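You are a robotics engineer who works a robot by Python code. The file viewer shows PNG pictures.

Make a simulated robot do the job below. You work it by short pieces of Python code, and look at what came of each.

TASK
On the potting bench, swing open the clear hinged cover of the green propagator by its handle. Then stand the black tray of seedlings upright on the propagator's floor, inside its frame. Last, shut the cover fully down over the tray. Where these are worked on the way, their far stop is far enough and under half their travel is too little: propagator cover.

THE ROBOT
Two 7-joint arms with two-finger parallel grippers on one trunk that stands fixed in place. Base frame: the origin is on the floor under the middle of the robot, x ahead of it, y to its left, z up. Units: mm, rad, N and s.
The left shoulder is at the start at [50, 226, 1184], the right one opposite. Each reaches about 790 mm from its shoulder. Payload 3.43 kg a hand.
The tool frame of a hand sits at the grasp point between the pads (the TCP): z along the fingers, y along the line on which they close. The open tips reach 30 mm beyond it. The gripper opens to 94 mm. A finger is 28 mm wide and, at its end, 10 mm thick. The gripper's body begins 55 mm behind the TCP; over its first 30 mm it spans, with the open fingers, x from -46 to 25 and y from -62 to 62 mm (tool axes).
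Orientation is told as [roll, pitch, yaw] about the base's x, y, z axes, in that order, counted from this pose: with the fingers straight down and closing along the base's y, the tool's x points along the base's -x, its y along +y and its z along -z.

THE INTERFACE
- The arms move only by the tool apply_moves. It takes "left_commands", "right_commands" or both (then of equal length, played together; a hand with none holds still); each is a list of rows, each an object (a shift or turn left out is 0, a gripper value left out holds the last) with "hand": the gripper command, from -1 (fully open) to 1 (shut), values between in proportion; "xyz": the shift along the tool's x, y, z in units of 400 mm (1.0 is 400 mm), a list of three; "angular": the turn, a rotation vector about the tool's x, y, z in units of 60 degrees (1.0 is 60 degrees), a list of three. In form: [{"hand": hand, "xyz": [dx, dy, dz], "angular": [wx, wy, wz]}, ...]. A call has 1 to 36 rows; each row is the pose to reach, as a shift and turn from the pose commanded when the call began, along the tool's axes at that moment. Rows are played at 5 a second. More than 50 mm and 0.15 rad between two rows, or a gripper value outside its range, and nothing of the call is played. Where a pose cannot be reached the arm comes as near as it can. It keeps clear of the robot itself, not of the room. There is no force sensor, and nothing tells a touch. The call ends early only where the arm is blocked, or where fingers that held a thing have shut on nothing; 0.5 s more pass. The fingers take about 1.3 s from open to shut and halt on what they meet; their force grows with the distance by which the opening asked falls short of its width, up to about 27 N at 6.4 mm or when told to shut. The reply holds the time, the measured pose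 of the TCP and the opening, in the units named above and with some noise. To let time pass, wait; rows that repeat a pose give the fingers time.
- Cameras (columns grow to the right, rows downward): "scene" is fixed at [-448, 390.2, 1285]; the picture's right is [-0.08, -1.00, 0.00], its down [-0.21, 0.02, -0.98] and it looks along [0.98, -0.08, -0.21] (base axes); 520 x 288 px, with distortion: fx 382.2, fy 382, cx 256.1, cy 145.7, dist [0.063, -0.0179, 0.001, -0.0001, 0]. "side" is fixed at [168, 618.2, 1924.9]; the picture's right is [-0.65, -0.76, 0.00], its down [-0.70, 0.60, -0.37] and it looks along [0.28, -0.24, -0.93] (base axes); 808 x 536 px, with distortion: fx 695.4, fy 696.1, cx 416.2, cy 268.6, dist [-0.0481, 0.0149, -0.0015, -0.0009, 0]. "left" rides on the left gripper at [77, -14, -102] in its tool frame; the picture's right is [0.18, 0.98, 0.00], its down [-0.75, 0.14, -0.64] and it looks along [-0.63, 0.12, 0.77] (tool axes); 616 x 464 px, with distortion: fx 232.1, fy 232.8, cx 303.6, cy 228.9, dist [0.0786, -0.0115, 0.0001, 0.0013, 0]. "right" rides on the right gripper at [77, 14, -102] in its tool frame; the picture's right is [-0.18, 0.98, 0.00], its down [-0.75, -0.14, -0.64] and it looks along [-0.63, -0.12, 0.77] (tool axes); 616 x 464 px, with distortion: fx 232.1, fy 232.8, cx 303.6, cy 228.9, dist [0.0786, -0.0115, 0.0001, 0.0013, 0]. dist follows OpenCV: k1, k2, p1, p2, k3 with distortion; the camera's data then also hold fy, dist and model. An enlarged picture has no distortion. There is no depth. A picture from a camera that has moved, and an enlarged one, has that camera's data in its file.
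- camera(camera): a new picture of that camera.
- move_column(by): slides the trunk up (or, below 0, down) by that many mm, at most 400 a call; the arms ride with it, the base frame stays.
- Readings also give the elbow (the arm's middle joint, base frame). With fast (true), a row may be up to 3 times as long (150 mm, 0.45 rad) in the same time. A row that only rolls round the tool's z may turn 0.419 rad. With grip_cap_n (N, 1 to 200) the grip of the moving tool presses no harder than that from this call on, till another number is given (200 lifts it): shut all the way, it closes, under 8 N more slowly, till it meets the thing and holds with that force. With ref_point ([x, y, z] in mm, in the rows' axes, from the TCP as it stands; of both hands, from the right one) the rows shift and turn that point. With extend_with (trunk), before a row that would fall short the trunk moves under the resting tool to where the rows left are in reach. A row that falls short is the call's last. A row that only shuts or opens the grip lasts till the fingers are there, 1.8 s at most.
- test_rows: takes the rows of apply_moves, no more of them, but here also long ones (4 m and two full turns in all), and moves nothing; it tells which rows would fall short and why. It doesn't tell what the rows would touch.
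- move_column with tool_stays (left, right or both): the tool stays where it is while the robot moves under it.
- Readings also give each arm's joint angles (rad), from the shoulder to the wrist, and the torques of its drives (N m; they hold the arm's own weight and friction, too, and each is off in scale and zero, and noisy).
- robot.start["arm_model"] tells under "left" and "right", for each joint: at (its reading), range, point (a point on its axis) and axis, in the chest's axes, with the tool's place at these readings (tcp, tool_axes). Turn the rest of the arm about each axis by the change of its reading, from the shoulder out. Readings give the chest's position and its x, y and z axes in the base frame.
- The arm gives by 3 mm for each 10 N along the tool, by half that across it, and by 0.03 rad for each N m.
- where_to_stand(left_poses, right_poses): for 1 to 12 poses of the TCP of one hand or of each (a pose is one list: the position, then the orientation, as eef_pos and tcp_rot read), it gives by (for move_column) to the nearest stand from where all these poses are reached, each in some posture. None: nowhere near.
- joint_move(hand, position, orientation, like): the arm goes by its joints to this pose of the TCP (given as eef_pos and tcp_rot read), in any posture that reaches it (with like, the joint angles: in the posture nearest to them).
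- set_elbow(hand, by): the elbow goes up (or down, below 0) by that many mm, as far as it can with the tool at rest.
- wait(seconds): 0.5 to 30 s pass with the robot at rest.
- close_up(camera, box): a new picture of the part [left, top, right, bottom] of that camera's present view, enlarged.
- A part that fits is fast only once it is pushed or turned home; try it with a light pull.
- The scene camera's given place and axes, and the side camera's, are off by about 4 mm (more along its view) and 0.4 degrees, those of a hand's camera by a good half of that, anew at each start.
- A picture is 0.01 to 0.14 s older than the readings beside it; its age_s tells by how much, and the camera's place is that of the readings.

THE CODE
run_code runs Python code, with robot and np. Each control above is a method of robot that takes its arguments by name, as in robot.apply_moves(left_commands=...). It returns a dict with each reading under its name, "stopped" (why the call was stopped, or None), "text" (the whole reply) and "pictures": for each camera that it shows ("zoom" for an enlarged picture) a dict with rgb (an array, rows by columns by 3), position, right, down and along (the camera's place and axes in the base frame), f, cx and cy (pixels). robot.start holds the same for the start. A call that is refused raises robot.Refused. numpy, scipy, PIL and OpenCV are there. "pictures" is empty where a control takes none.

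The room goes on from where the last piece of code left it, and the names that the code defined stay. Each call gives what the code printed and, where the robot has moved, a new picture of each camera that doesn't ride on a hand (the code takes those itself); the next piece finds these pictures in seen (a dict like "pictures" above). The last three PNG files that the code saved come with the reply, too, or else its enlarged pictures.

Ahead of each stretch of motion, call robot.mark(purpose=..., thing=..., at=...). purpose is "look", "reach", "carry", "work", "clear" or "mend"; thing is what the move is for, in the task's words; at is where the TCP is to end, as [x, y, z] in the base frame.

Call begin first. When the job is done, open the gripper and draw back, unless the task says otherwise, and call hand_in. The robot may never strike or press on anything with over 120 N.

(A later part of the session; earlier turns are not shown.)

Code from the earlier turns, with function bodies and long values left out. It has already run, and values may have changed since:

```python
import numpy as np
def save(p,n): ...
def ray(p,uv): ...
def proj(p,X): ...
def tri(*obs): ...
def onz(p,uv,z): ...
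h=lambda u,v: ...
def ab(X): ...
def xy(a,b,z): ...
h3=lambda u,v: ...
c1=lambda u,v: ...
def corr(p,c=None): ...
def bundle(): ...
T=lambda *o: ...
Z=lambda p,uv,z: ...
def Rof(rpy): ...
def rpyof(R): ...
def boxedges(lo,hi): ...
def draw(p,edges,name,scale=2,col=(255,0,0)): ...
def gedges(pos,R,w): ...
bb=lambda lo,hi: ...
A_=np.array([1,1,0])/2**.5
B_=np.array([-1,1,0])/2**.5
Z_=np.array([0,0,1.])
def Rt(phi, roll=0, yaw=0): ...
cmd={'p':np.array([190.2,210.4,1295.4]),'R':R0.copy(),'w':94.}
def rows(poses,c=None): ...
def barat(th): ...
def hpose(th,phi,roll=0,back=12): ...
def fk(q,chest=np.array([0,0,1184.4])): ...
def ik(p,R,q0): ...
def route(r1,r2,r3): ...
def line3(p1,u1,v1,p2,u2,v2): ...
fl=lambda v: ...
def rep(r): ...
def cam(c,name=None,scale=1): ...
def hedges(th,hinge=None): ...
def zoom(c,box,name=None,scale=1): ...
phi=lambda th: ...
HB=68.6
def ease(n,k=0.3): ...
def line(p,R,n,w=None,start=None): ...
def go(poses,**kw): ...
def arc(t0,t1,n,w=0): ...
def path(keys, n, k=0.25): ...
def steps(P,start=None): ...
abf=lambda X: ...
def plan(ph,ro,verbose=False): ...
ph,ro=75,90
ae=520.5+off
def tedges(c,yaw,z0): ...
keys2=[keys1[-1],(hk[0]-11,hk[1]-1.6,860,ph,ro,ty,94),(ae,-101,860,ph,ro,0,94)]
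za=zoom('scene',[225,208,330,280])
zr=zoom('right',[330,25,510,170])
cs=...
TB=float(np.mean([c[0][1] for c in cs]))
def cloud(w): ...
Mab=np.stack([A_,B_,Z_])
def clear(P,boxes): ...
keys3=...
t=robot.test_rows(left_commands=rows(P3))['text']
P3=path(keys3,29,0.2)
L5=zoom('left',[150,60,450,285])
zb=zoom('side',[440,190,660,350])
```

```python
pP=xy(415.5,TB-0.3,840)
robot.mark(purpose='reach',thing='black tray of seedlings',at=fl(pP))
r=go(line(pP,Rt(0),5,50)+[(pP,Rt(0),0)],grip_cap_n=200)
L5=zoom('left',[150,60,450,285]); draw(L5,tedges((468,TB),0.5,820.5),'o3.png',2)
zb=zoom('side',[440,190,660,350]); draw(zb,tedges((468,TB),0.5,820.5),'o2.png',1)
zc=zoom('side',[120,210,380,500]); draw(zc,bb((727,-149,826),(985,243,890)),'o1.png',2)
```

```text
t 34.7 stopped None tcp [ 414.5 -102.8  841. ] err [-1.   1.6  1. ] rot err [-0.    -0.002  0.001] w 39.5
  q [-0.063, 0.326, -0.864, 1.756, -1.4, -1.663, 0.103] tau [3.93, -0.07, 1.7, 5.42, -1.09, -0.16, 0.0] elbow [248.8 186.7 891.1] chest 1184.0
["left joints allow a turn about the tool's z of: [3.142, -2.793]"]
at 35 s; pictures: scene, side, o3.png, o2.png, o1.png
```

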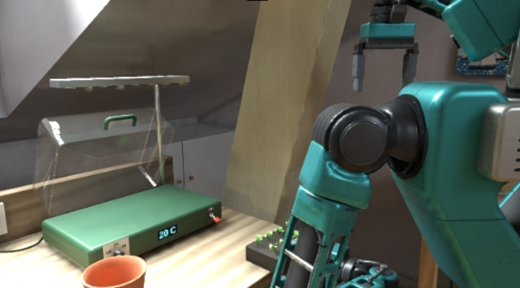

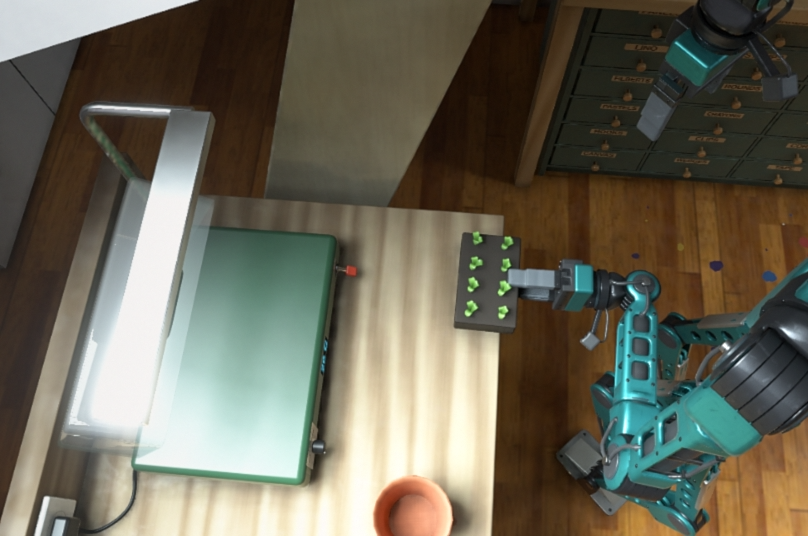

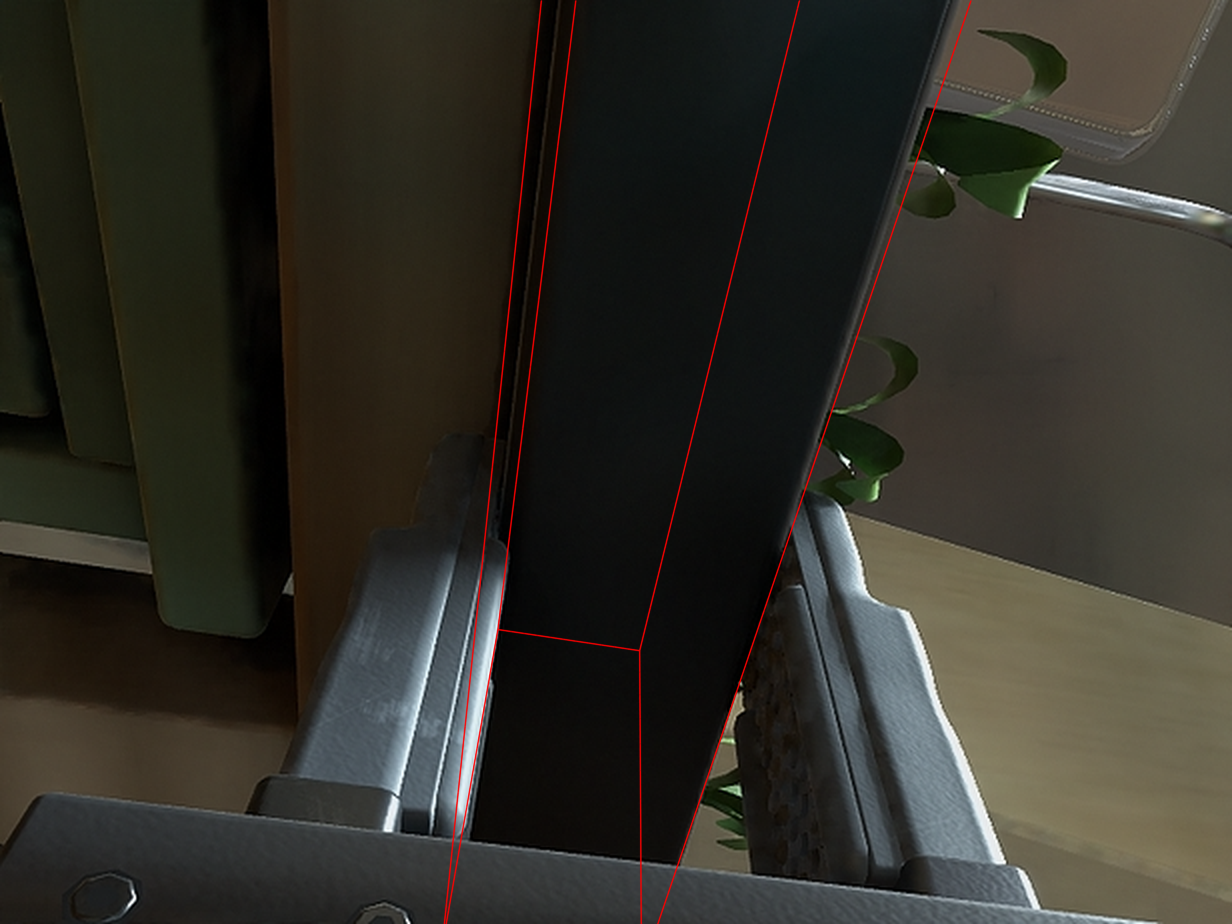

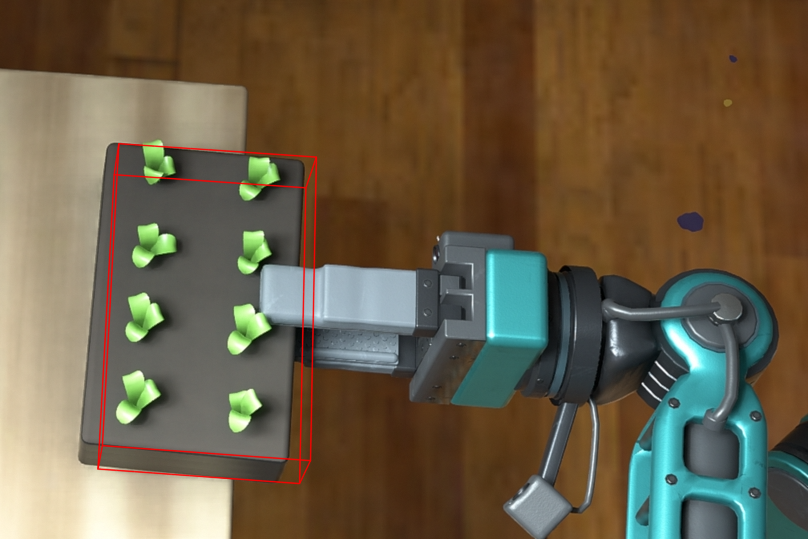

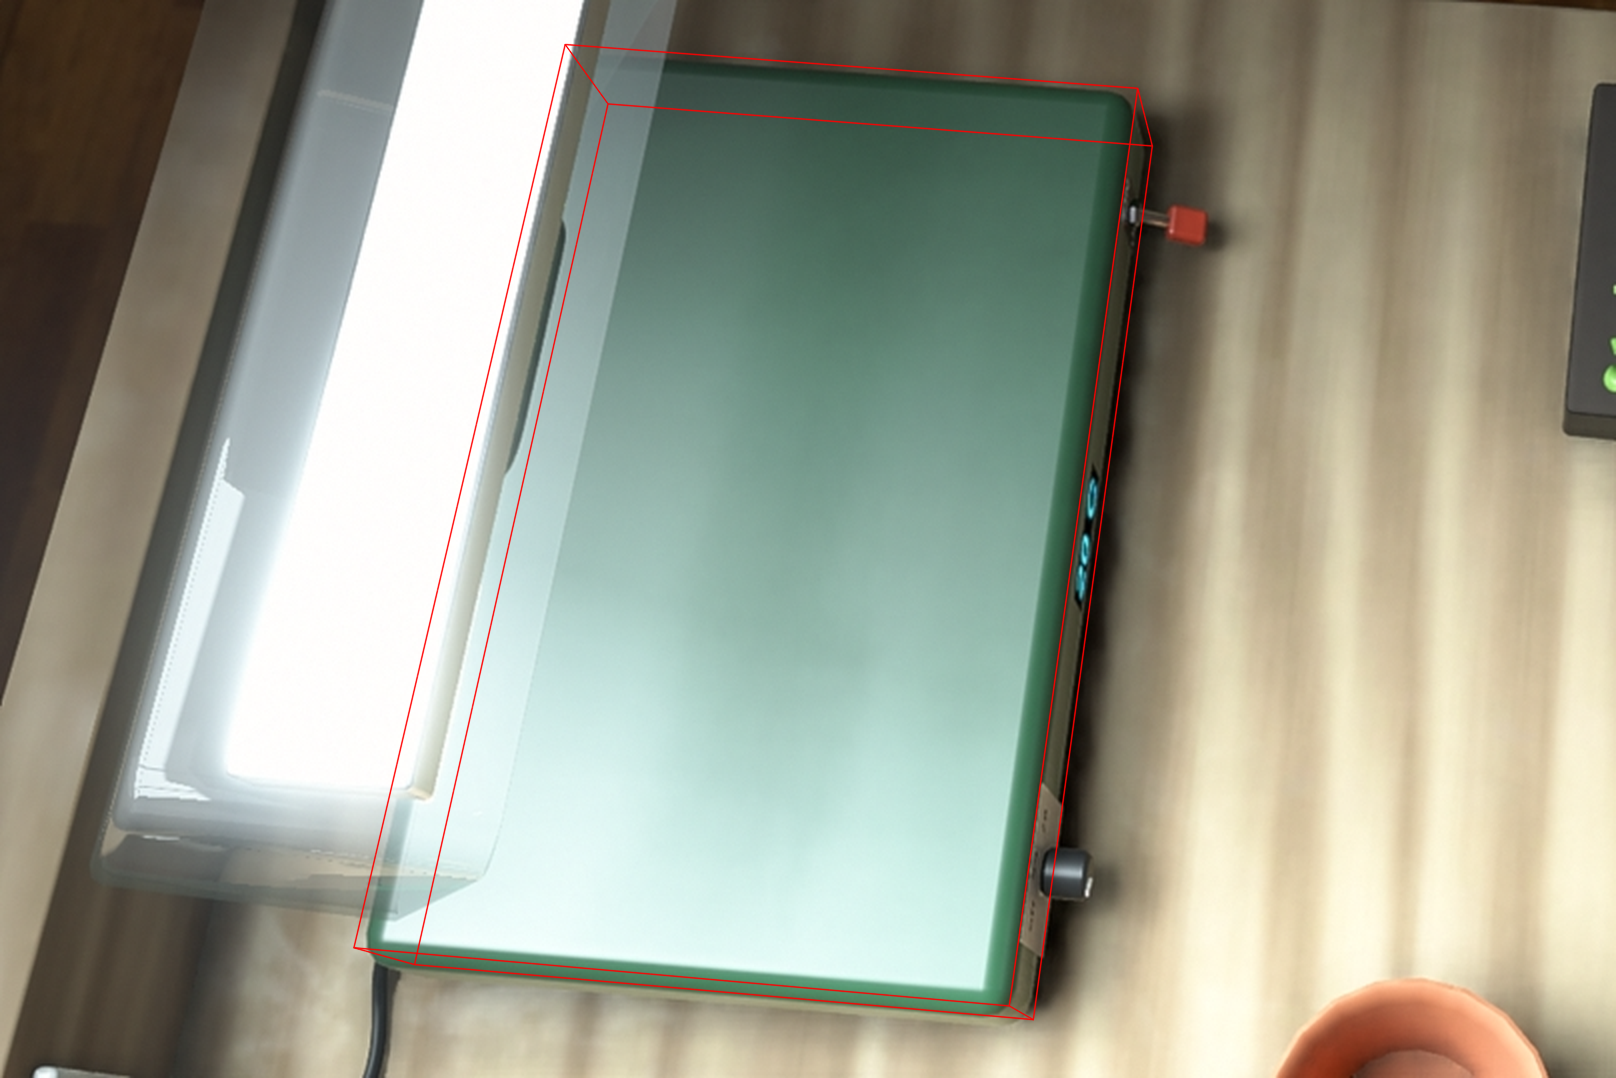

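```python
robot.mark(purpose='carry',thing='black tray of seedlings',at=fl(xy(694,HB,911)))
r=go(line(pP+[0,0,20],Rt(0),4,0))
L6=zoom('left',[150,60,450,285],'o3.png',2)
zb=zoom('side',[440,205,570,345],'o2.png',1)
zr=zoom('right',[330,25,510,170],'o1.png',2)
```

```text
t 35.8 stopped None tcp [ 416.1 -103.9  860.6] err [0.6 0.5 0.6] rot err [ 0.004 -0.002  0.001] w 39.7
  q [-0.065, 0.333, -0.857, 1.831, -1.398, -1.67, 0.035] tau [4.22, 0.49, 2.18, 6.42, -1.61, -0.05, -0.01] elbow [250.8 191.3 892.4] chest 1183.0
["left joints allow a turn about the tool's z of: [3.142, -2.967]"]
at 36 s; pictures: scene, side, o3.png, o2.png, o1.png
```

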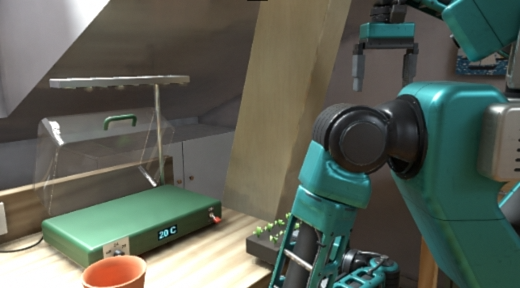

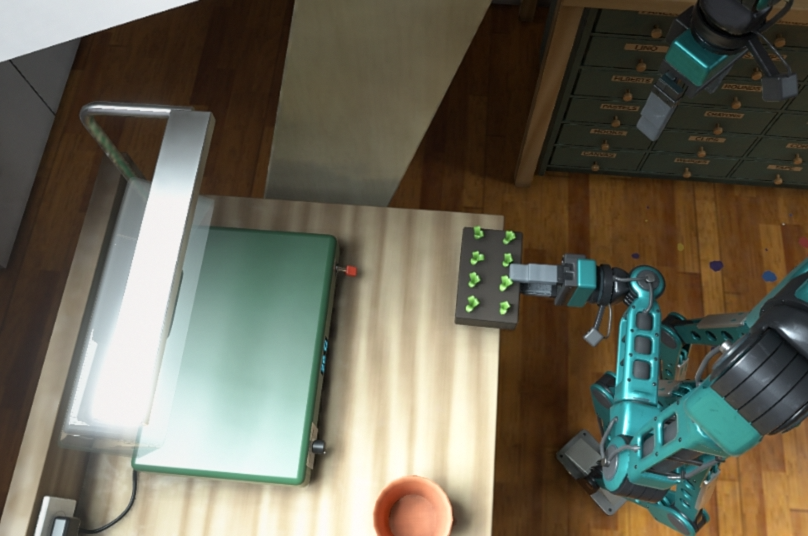

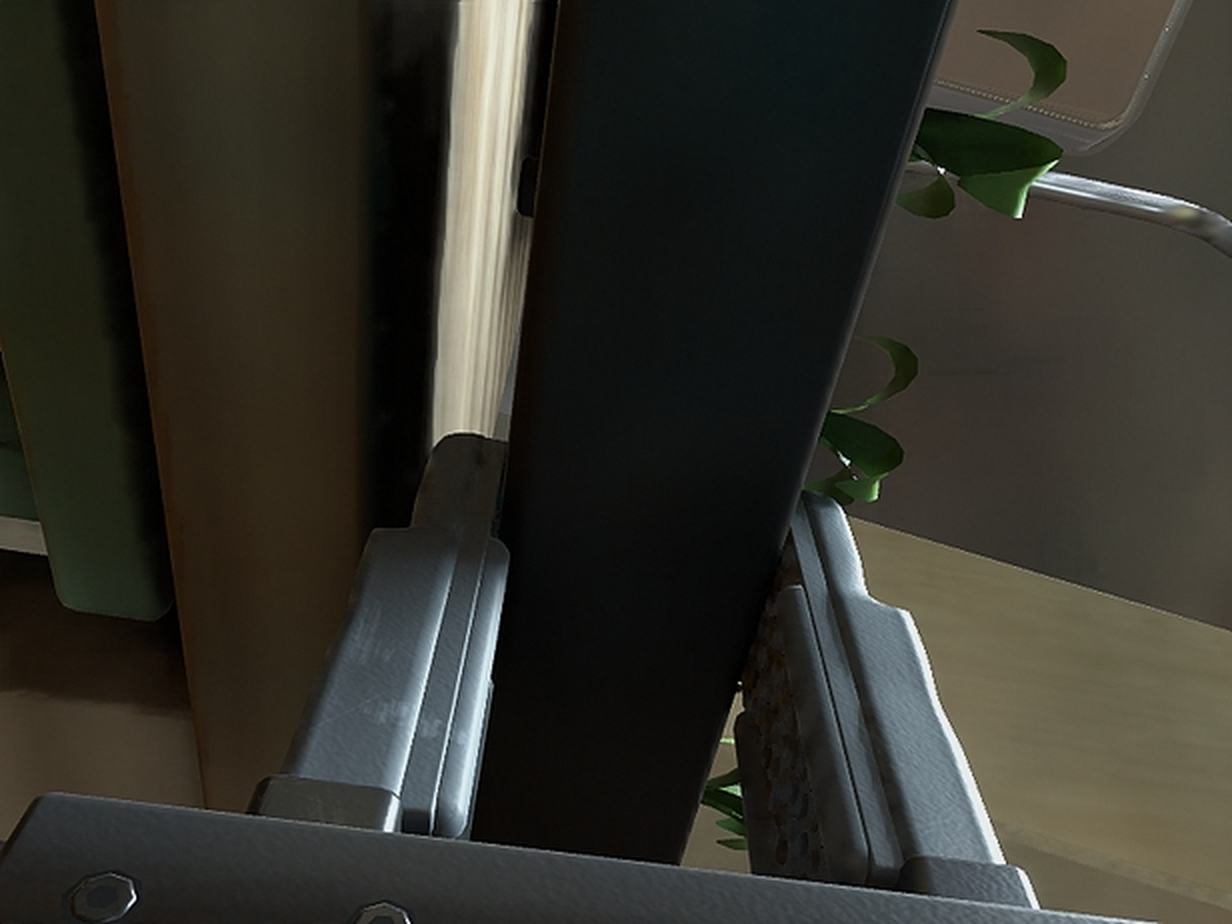

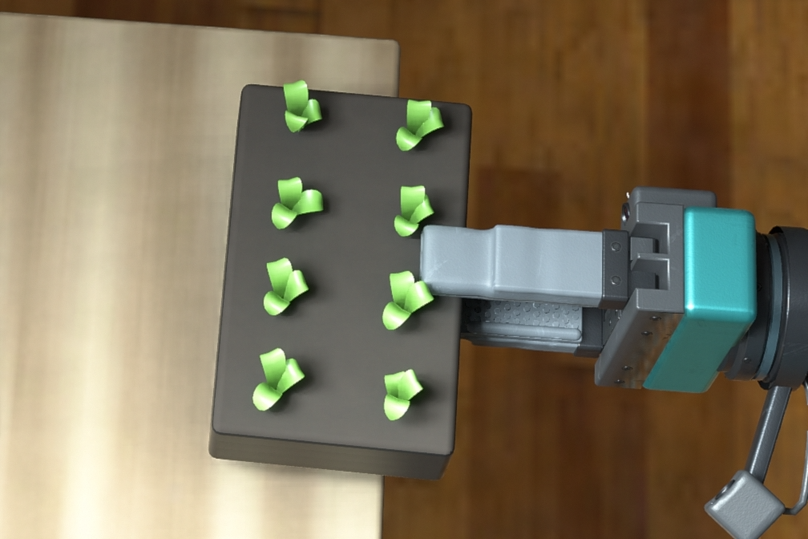

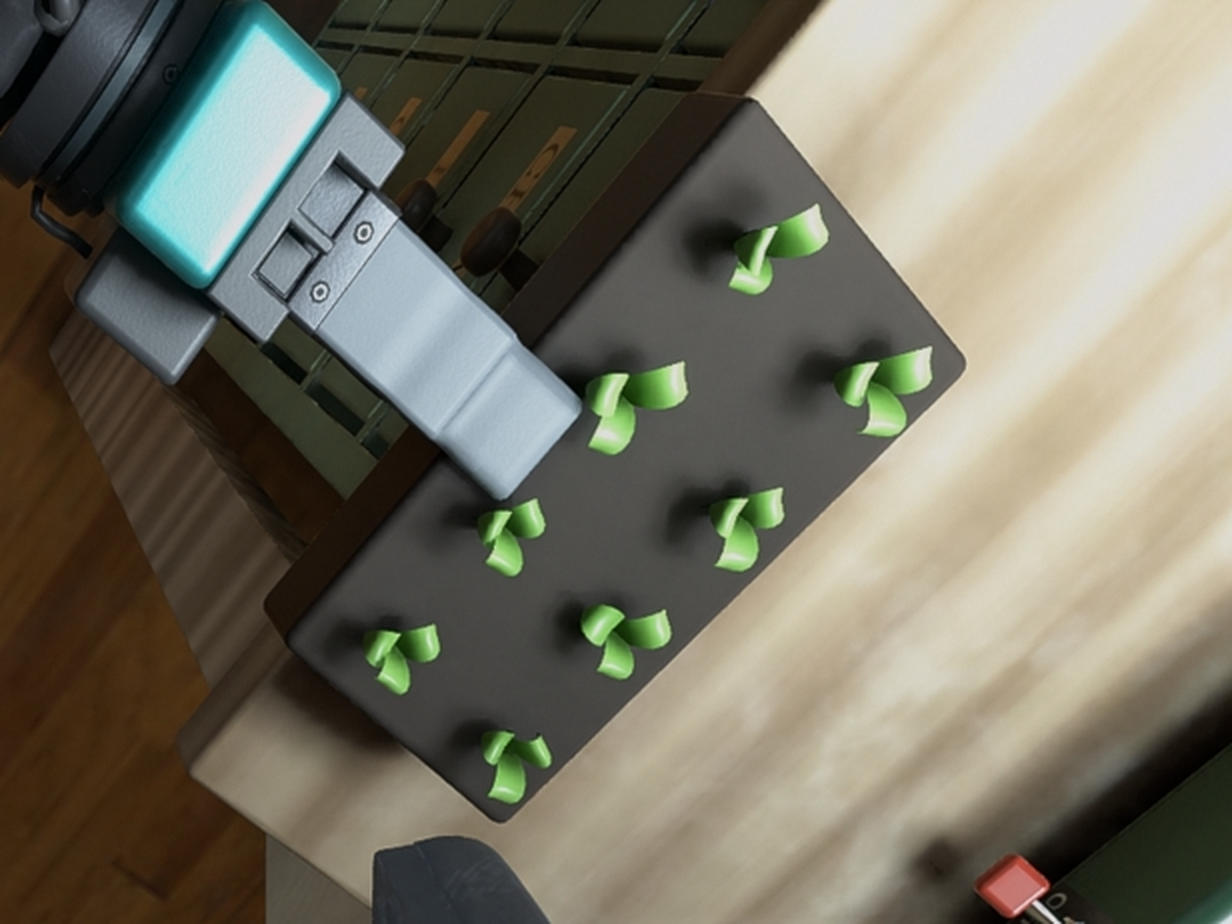

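```python
kk=tuple(abf(cmd['p']))+(0,0,0,0)
keys4=[kk,(440,-88,900,0,0,0,0),(560,15,936,0,0,0,0),(680,66,934,0,0,0,0),(693,67.5,919,0,0,0,0)]
P4=path(keys4,17,0.3); print(steps(P4))
print(clear([(p,R,40) for p,R,w in P4],[((450,-240,700),(1100,600,821)),((726.5,-149,820),(985,243,890)),((513,224,820),(621,332,930))]).min(1))
t=robot.test_rows(left_commands=rows(P4))['text']; print(t)
if t.startswith('every'):
    r=go(P4)
    L7=cam('left'); draw(L7,bb((727,-149,826),(984,243,890))+tedges((754,67.5),0,898.7),'o3.png',2)
    za=zoom('scene',[95,180,230,262]); draw(za,bb((727,-149,826),(984,243,890))+tedges((754,67.5),0,898.7),'o1.png',3)
    zb=zoom('side',[240,290,400,420]); draw(zb,bb((727,-149,826),(984,243,890))+tedges((754,67.5),0,898.7),'o2.png',1)
```

```text
(np.float64(33.0), 0.0)
[12  4 58]
every row is in reach
t 39.7 stopped None tcp [694.8  66.9 918. ] err [ 1.8 -0.6 -1. ] rot err [-0.003  0.003  0.001] w 39.7
  q [-0.166, 1.011, -0.297, 1.761, -0.81, -1.145, 0.332] tau [5.8, 10.49, 7.33, 4.23, -1.37, -0.66, -0.06] elbow [ 369.7  309.5 1016.9] chest 1183.4
["left joints allow a turn about the tool's z of: [3.665, -4.014]"]
at 40 s; pictures: scene, side, o3.png, o1.png, o2.png
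```

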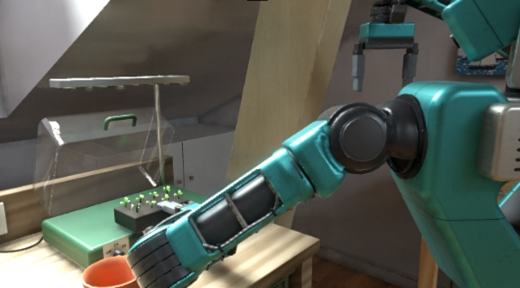

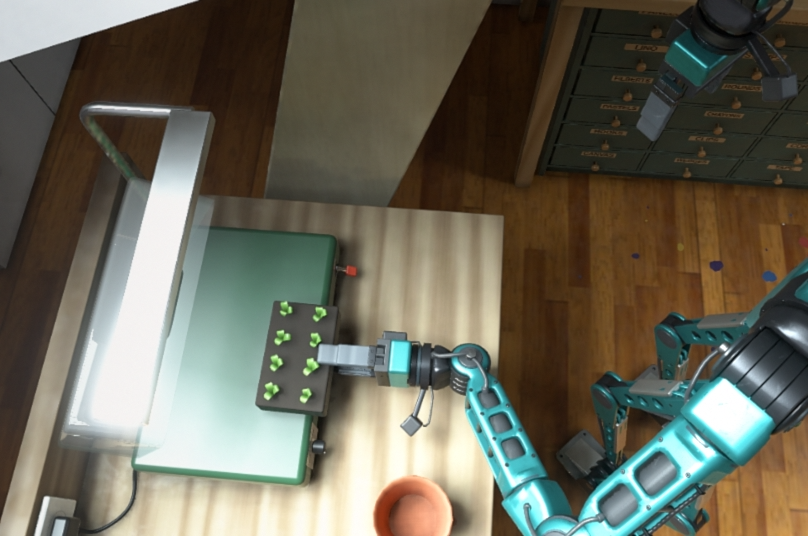

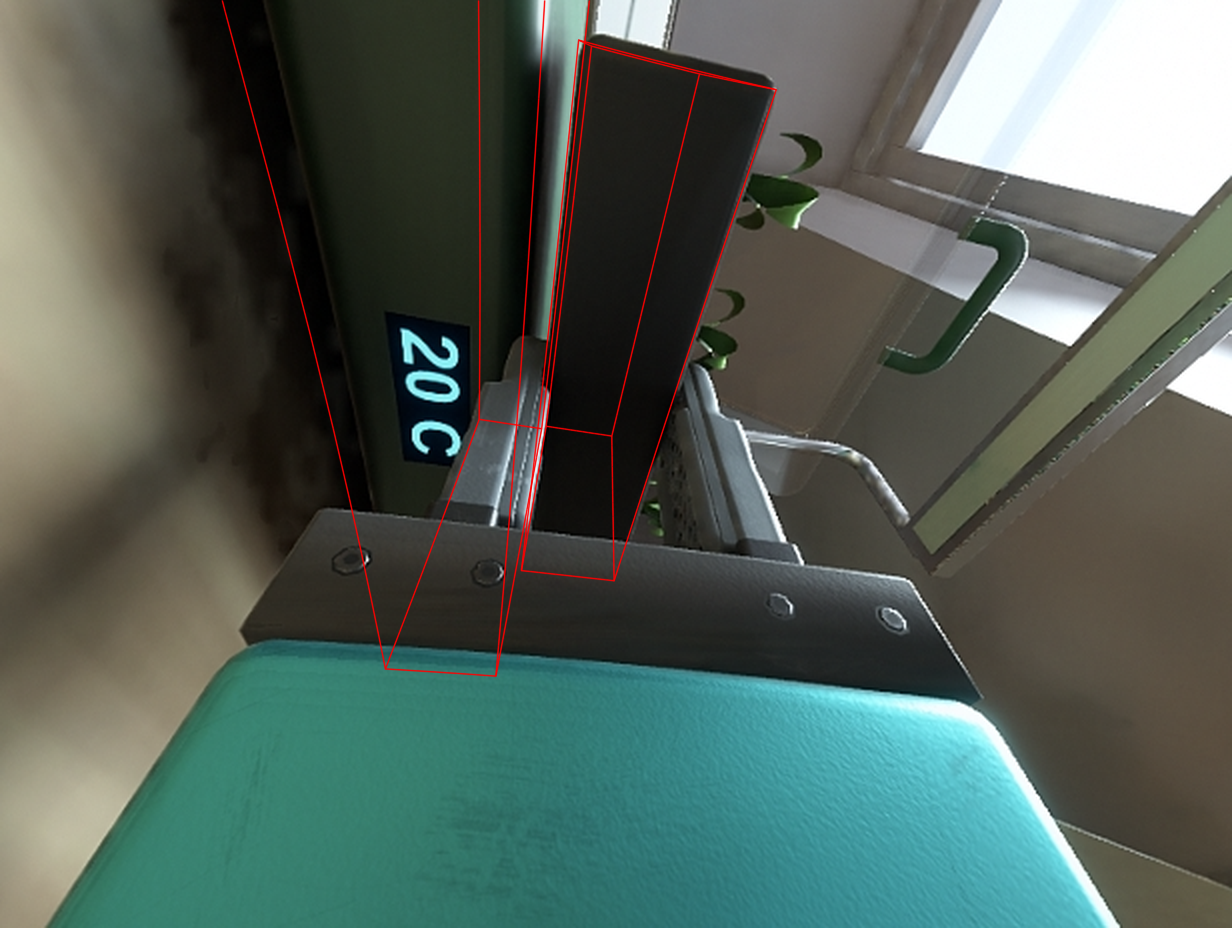

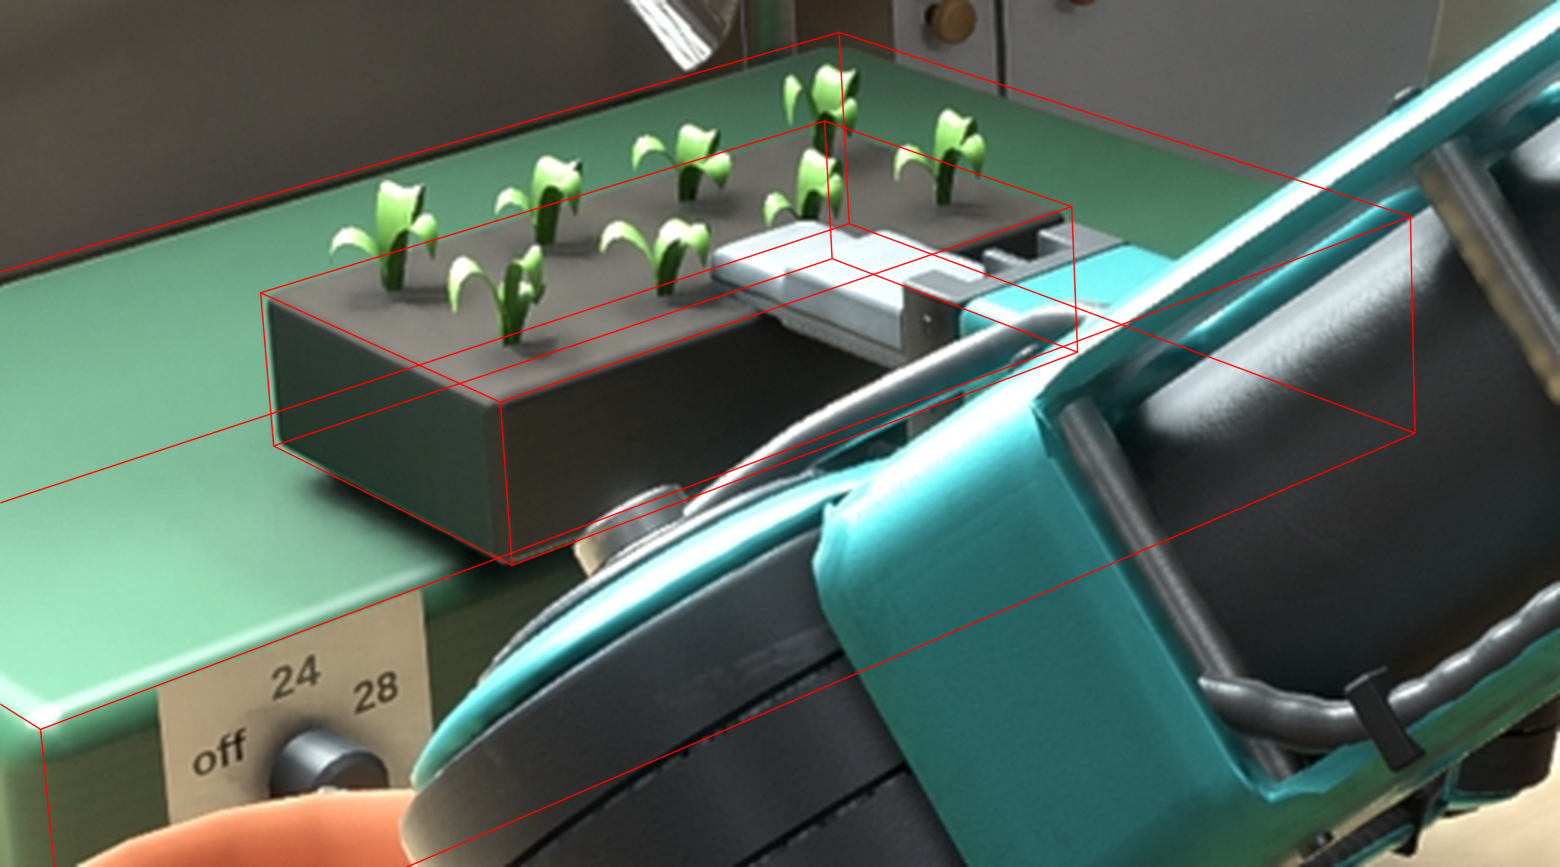

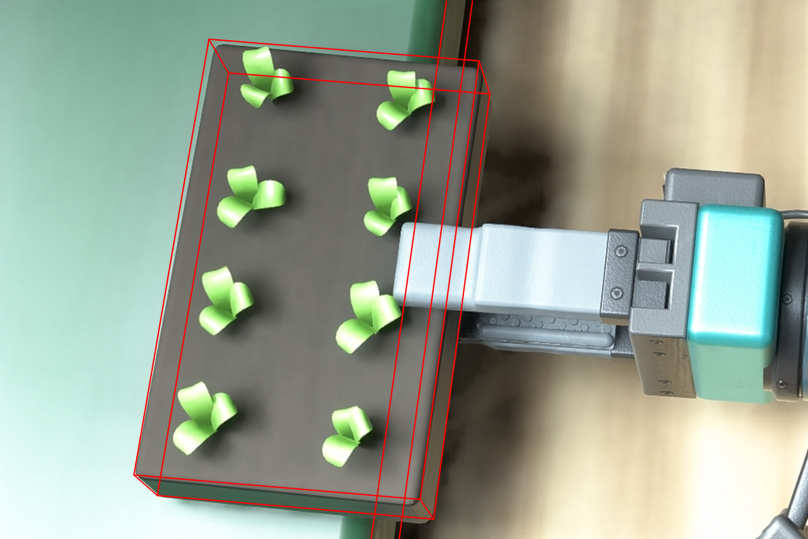

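```python
pS=xy(692,67.5,908.3)
robot.mark(purpose='carry',thing='black tray of seedlings',at=fl(pS))
r=go(line(pS,Rt(0),4,0)+[(pS,Rt(0),50)])
L7=zoom('left',[150,10,450,285],'o3.png',2)
za=zoom('scene',[95,180,230,262]); draw(za,tedges((753,68.5),0,889.5),'o1.png',3)
zb=zoom('side',[240,290,400,420]); draw(zb,tedges((753,68.5),0,889.5),'o2.png',1)
```

```text
t 41.1 stopped None tcp [692.6  69.2 908.6] err [0.6 1.7 0.3] rot err [ 0.003 -0.005 -0.002] w 49.5
  q [-0.166, 0.997, -0.307, 1.738, -0.834, -1.131, 0.353] tau [5.07, 8.65, 5.66, 3.36, -0.91, -0.28, -0.03] elbow [ 364.6  308.4 1013.3] chest 1183.4
["left joints allow a turn about the tool's z of: [3.665, -3.84]"]
at 41 s; pictures: scene, side, o3.png, o1.png, o2.png
```

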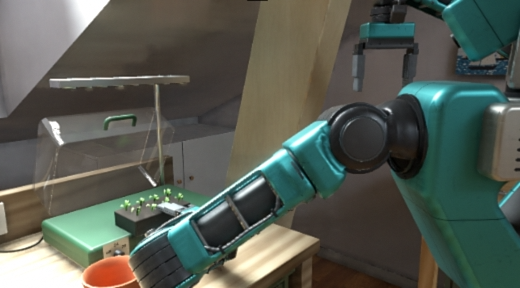

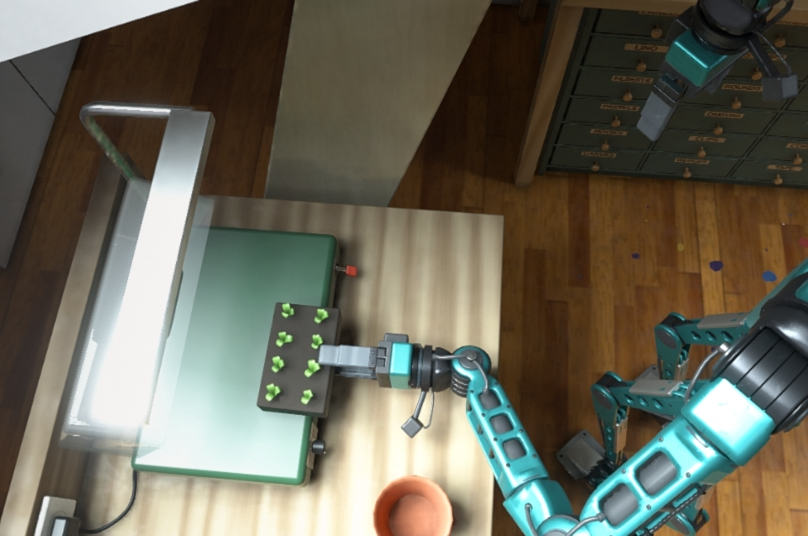

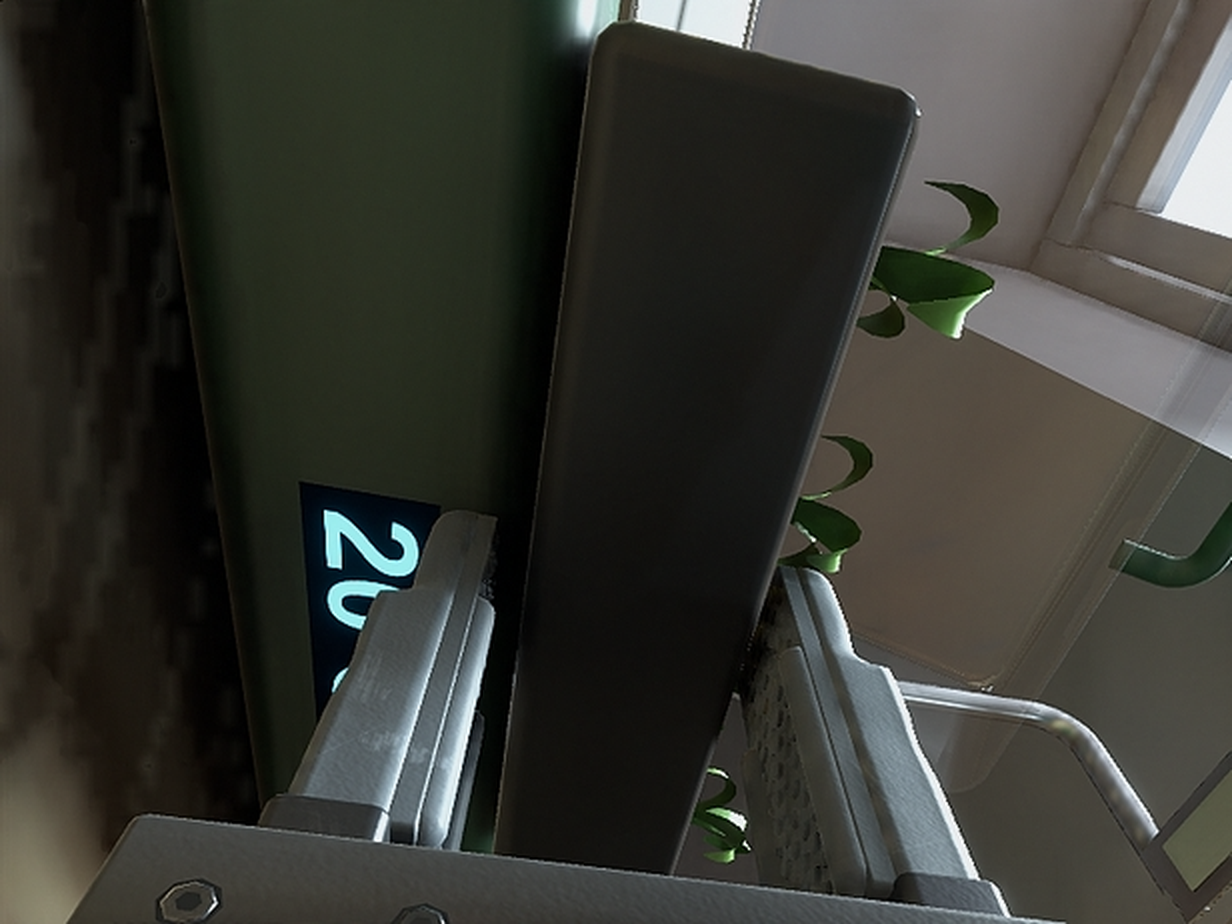

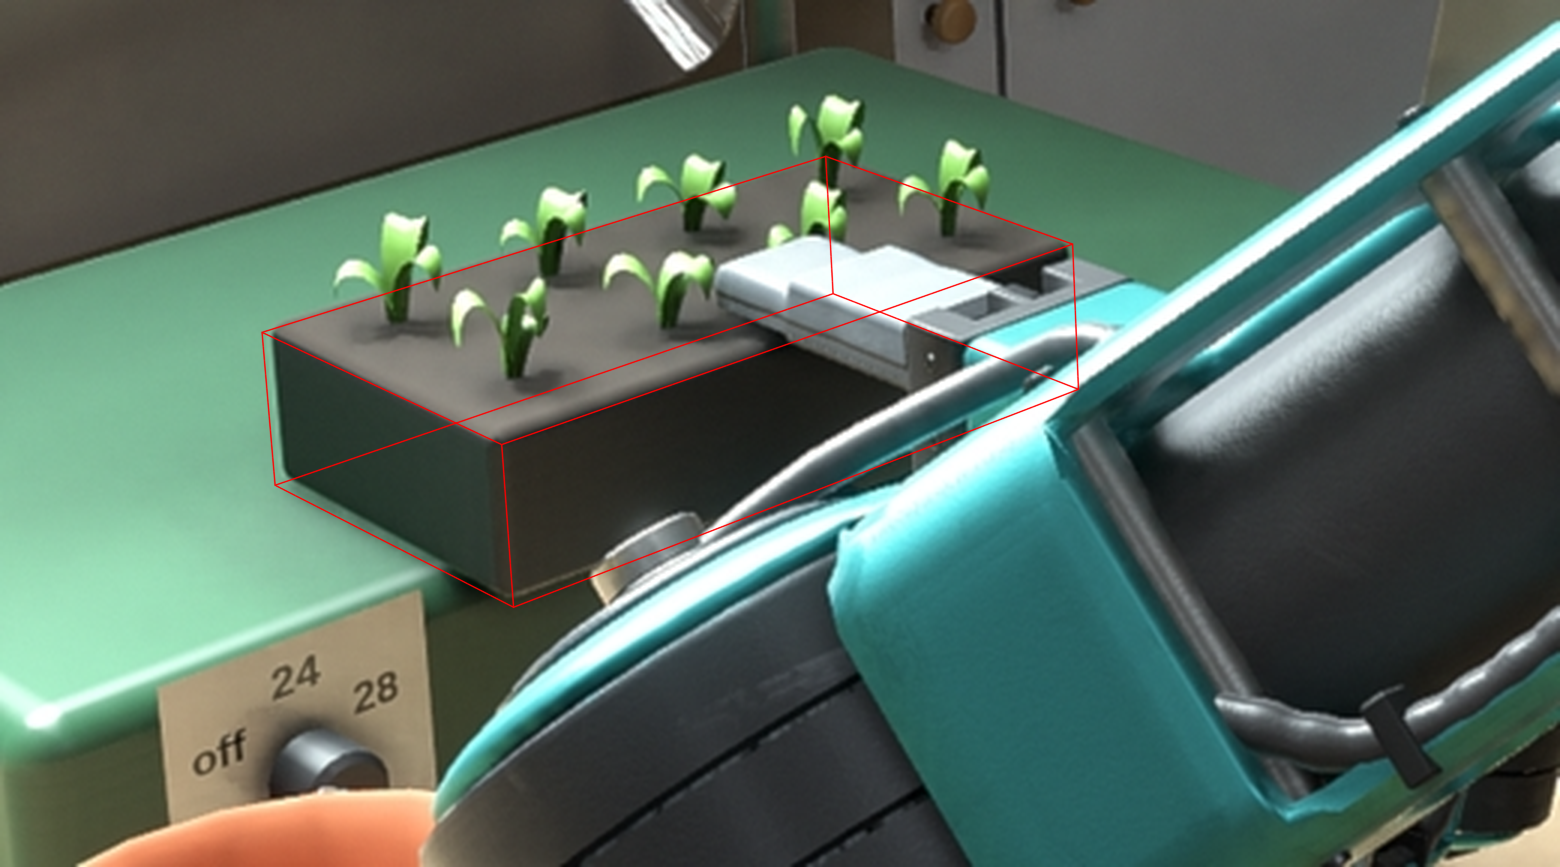

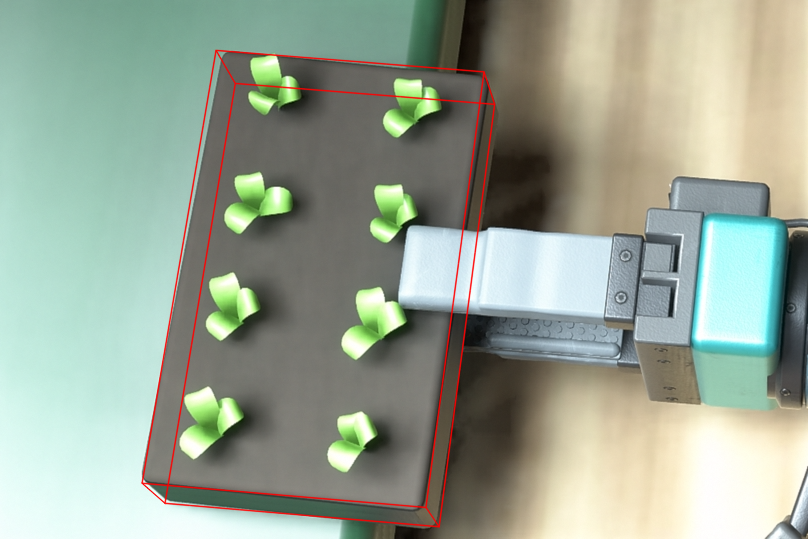

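```python
kk=tuple(abf(cmd['p']))+(0,0,0,50)
keys5=[kk,(668,67.5,909.5,0,0,0,50),(660,67.5,925,0,0,0,50),(667,67.5,943,0,0,0,50)]
P5=path(keys5,8,0.3); print(steps(P5))
robot.mark(purpose='reach',thing='black tray of seedlings',at=fl(P5[-1][0]))
r=go(P5)
pE=xy(775,67.5,943)
robot.mark(purpose='work',thing='black tray of seedlings',at=fl(pE))
r=go(line(pE,Rt(0),13,50))
za=zoom('scene',[30,110,230,262]); draw(za,tedges((854.5,68),0,891)+hedges(63),'o1.png',3)
zb=zoom('side',[120,210,380,500]); draw(zb,tedges((854.5,68),0,891)+bb((737,-95,890),(975,230,891)),'o2.png',2)
L8=cam('left'); draw(L8,hedges(63),'o3.png',2)
```

```text
(np.float64(12.4), 0.0)
t 42.9 stopped None tcp [669.1  67.2 942.5] err [ 2.1 -0.3 -0.5] rot err [ 0.005 -0.005 -0.002] w 49.5
  q [-0.262, 1.08, -0.246, 1.92, -0.752, -1.236, 0.295] tau [4.42, 9.28, 6.04, 3.62, -0.85, -0.27, -0.05] elbow [ 368.   327.5 1036.8] chest 1182.8
["left joints allow a turn about the tool's z of: [3.491, -4.014]"]
t 45.9 stopped None tcp [774.7  67.5 943.2] err [-0.3 -0.   0.2] rot err [-0.    -0.002  0.001] w 49.5
  q [0.07, 1.005, -0.305, 1.517, -0.735, -0.92, 0.274] tau [6.08, 10.16, 6.27, 3.57, -0.71, -0.31, 0.01] elbow [ 397.5  282.3 1018.7] chest 1182.8
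["left joints allow a turn about the tool's z of: [3.665, -6.283]"]
at 46 s; pictures: scene, side, o1.png, o2.png, o3.png
```

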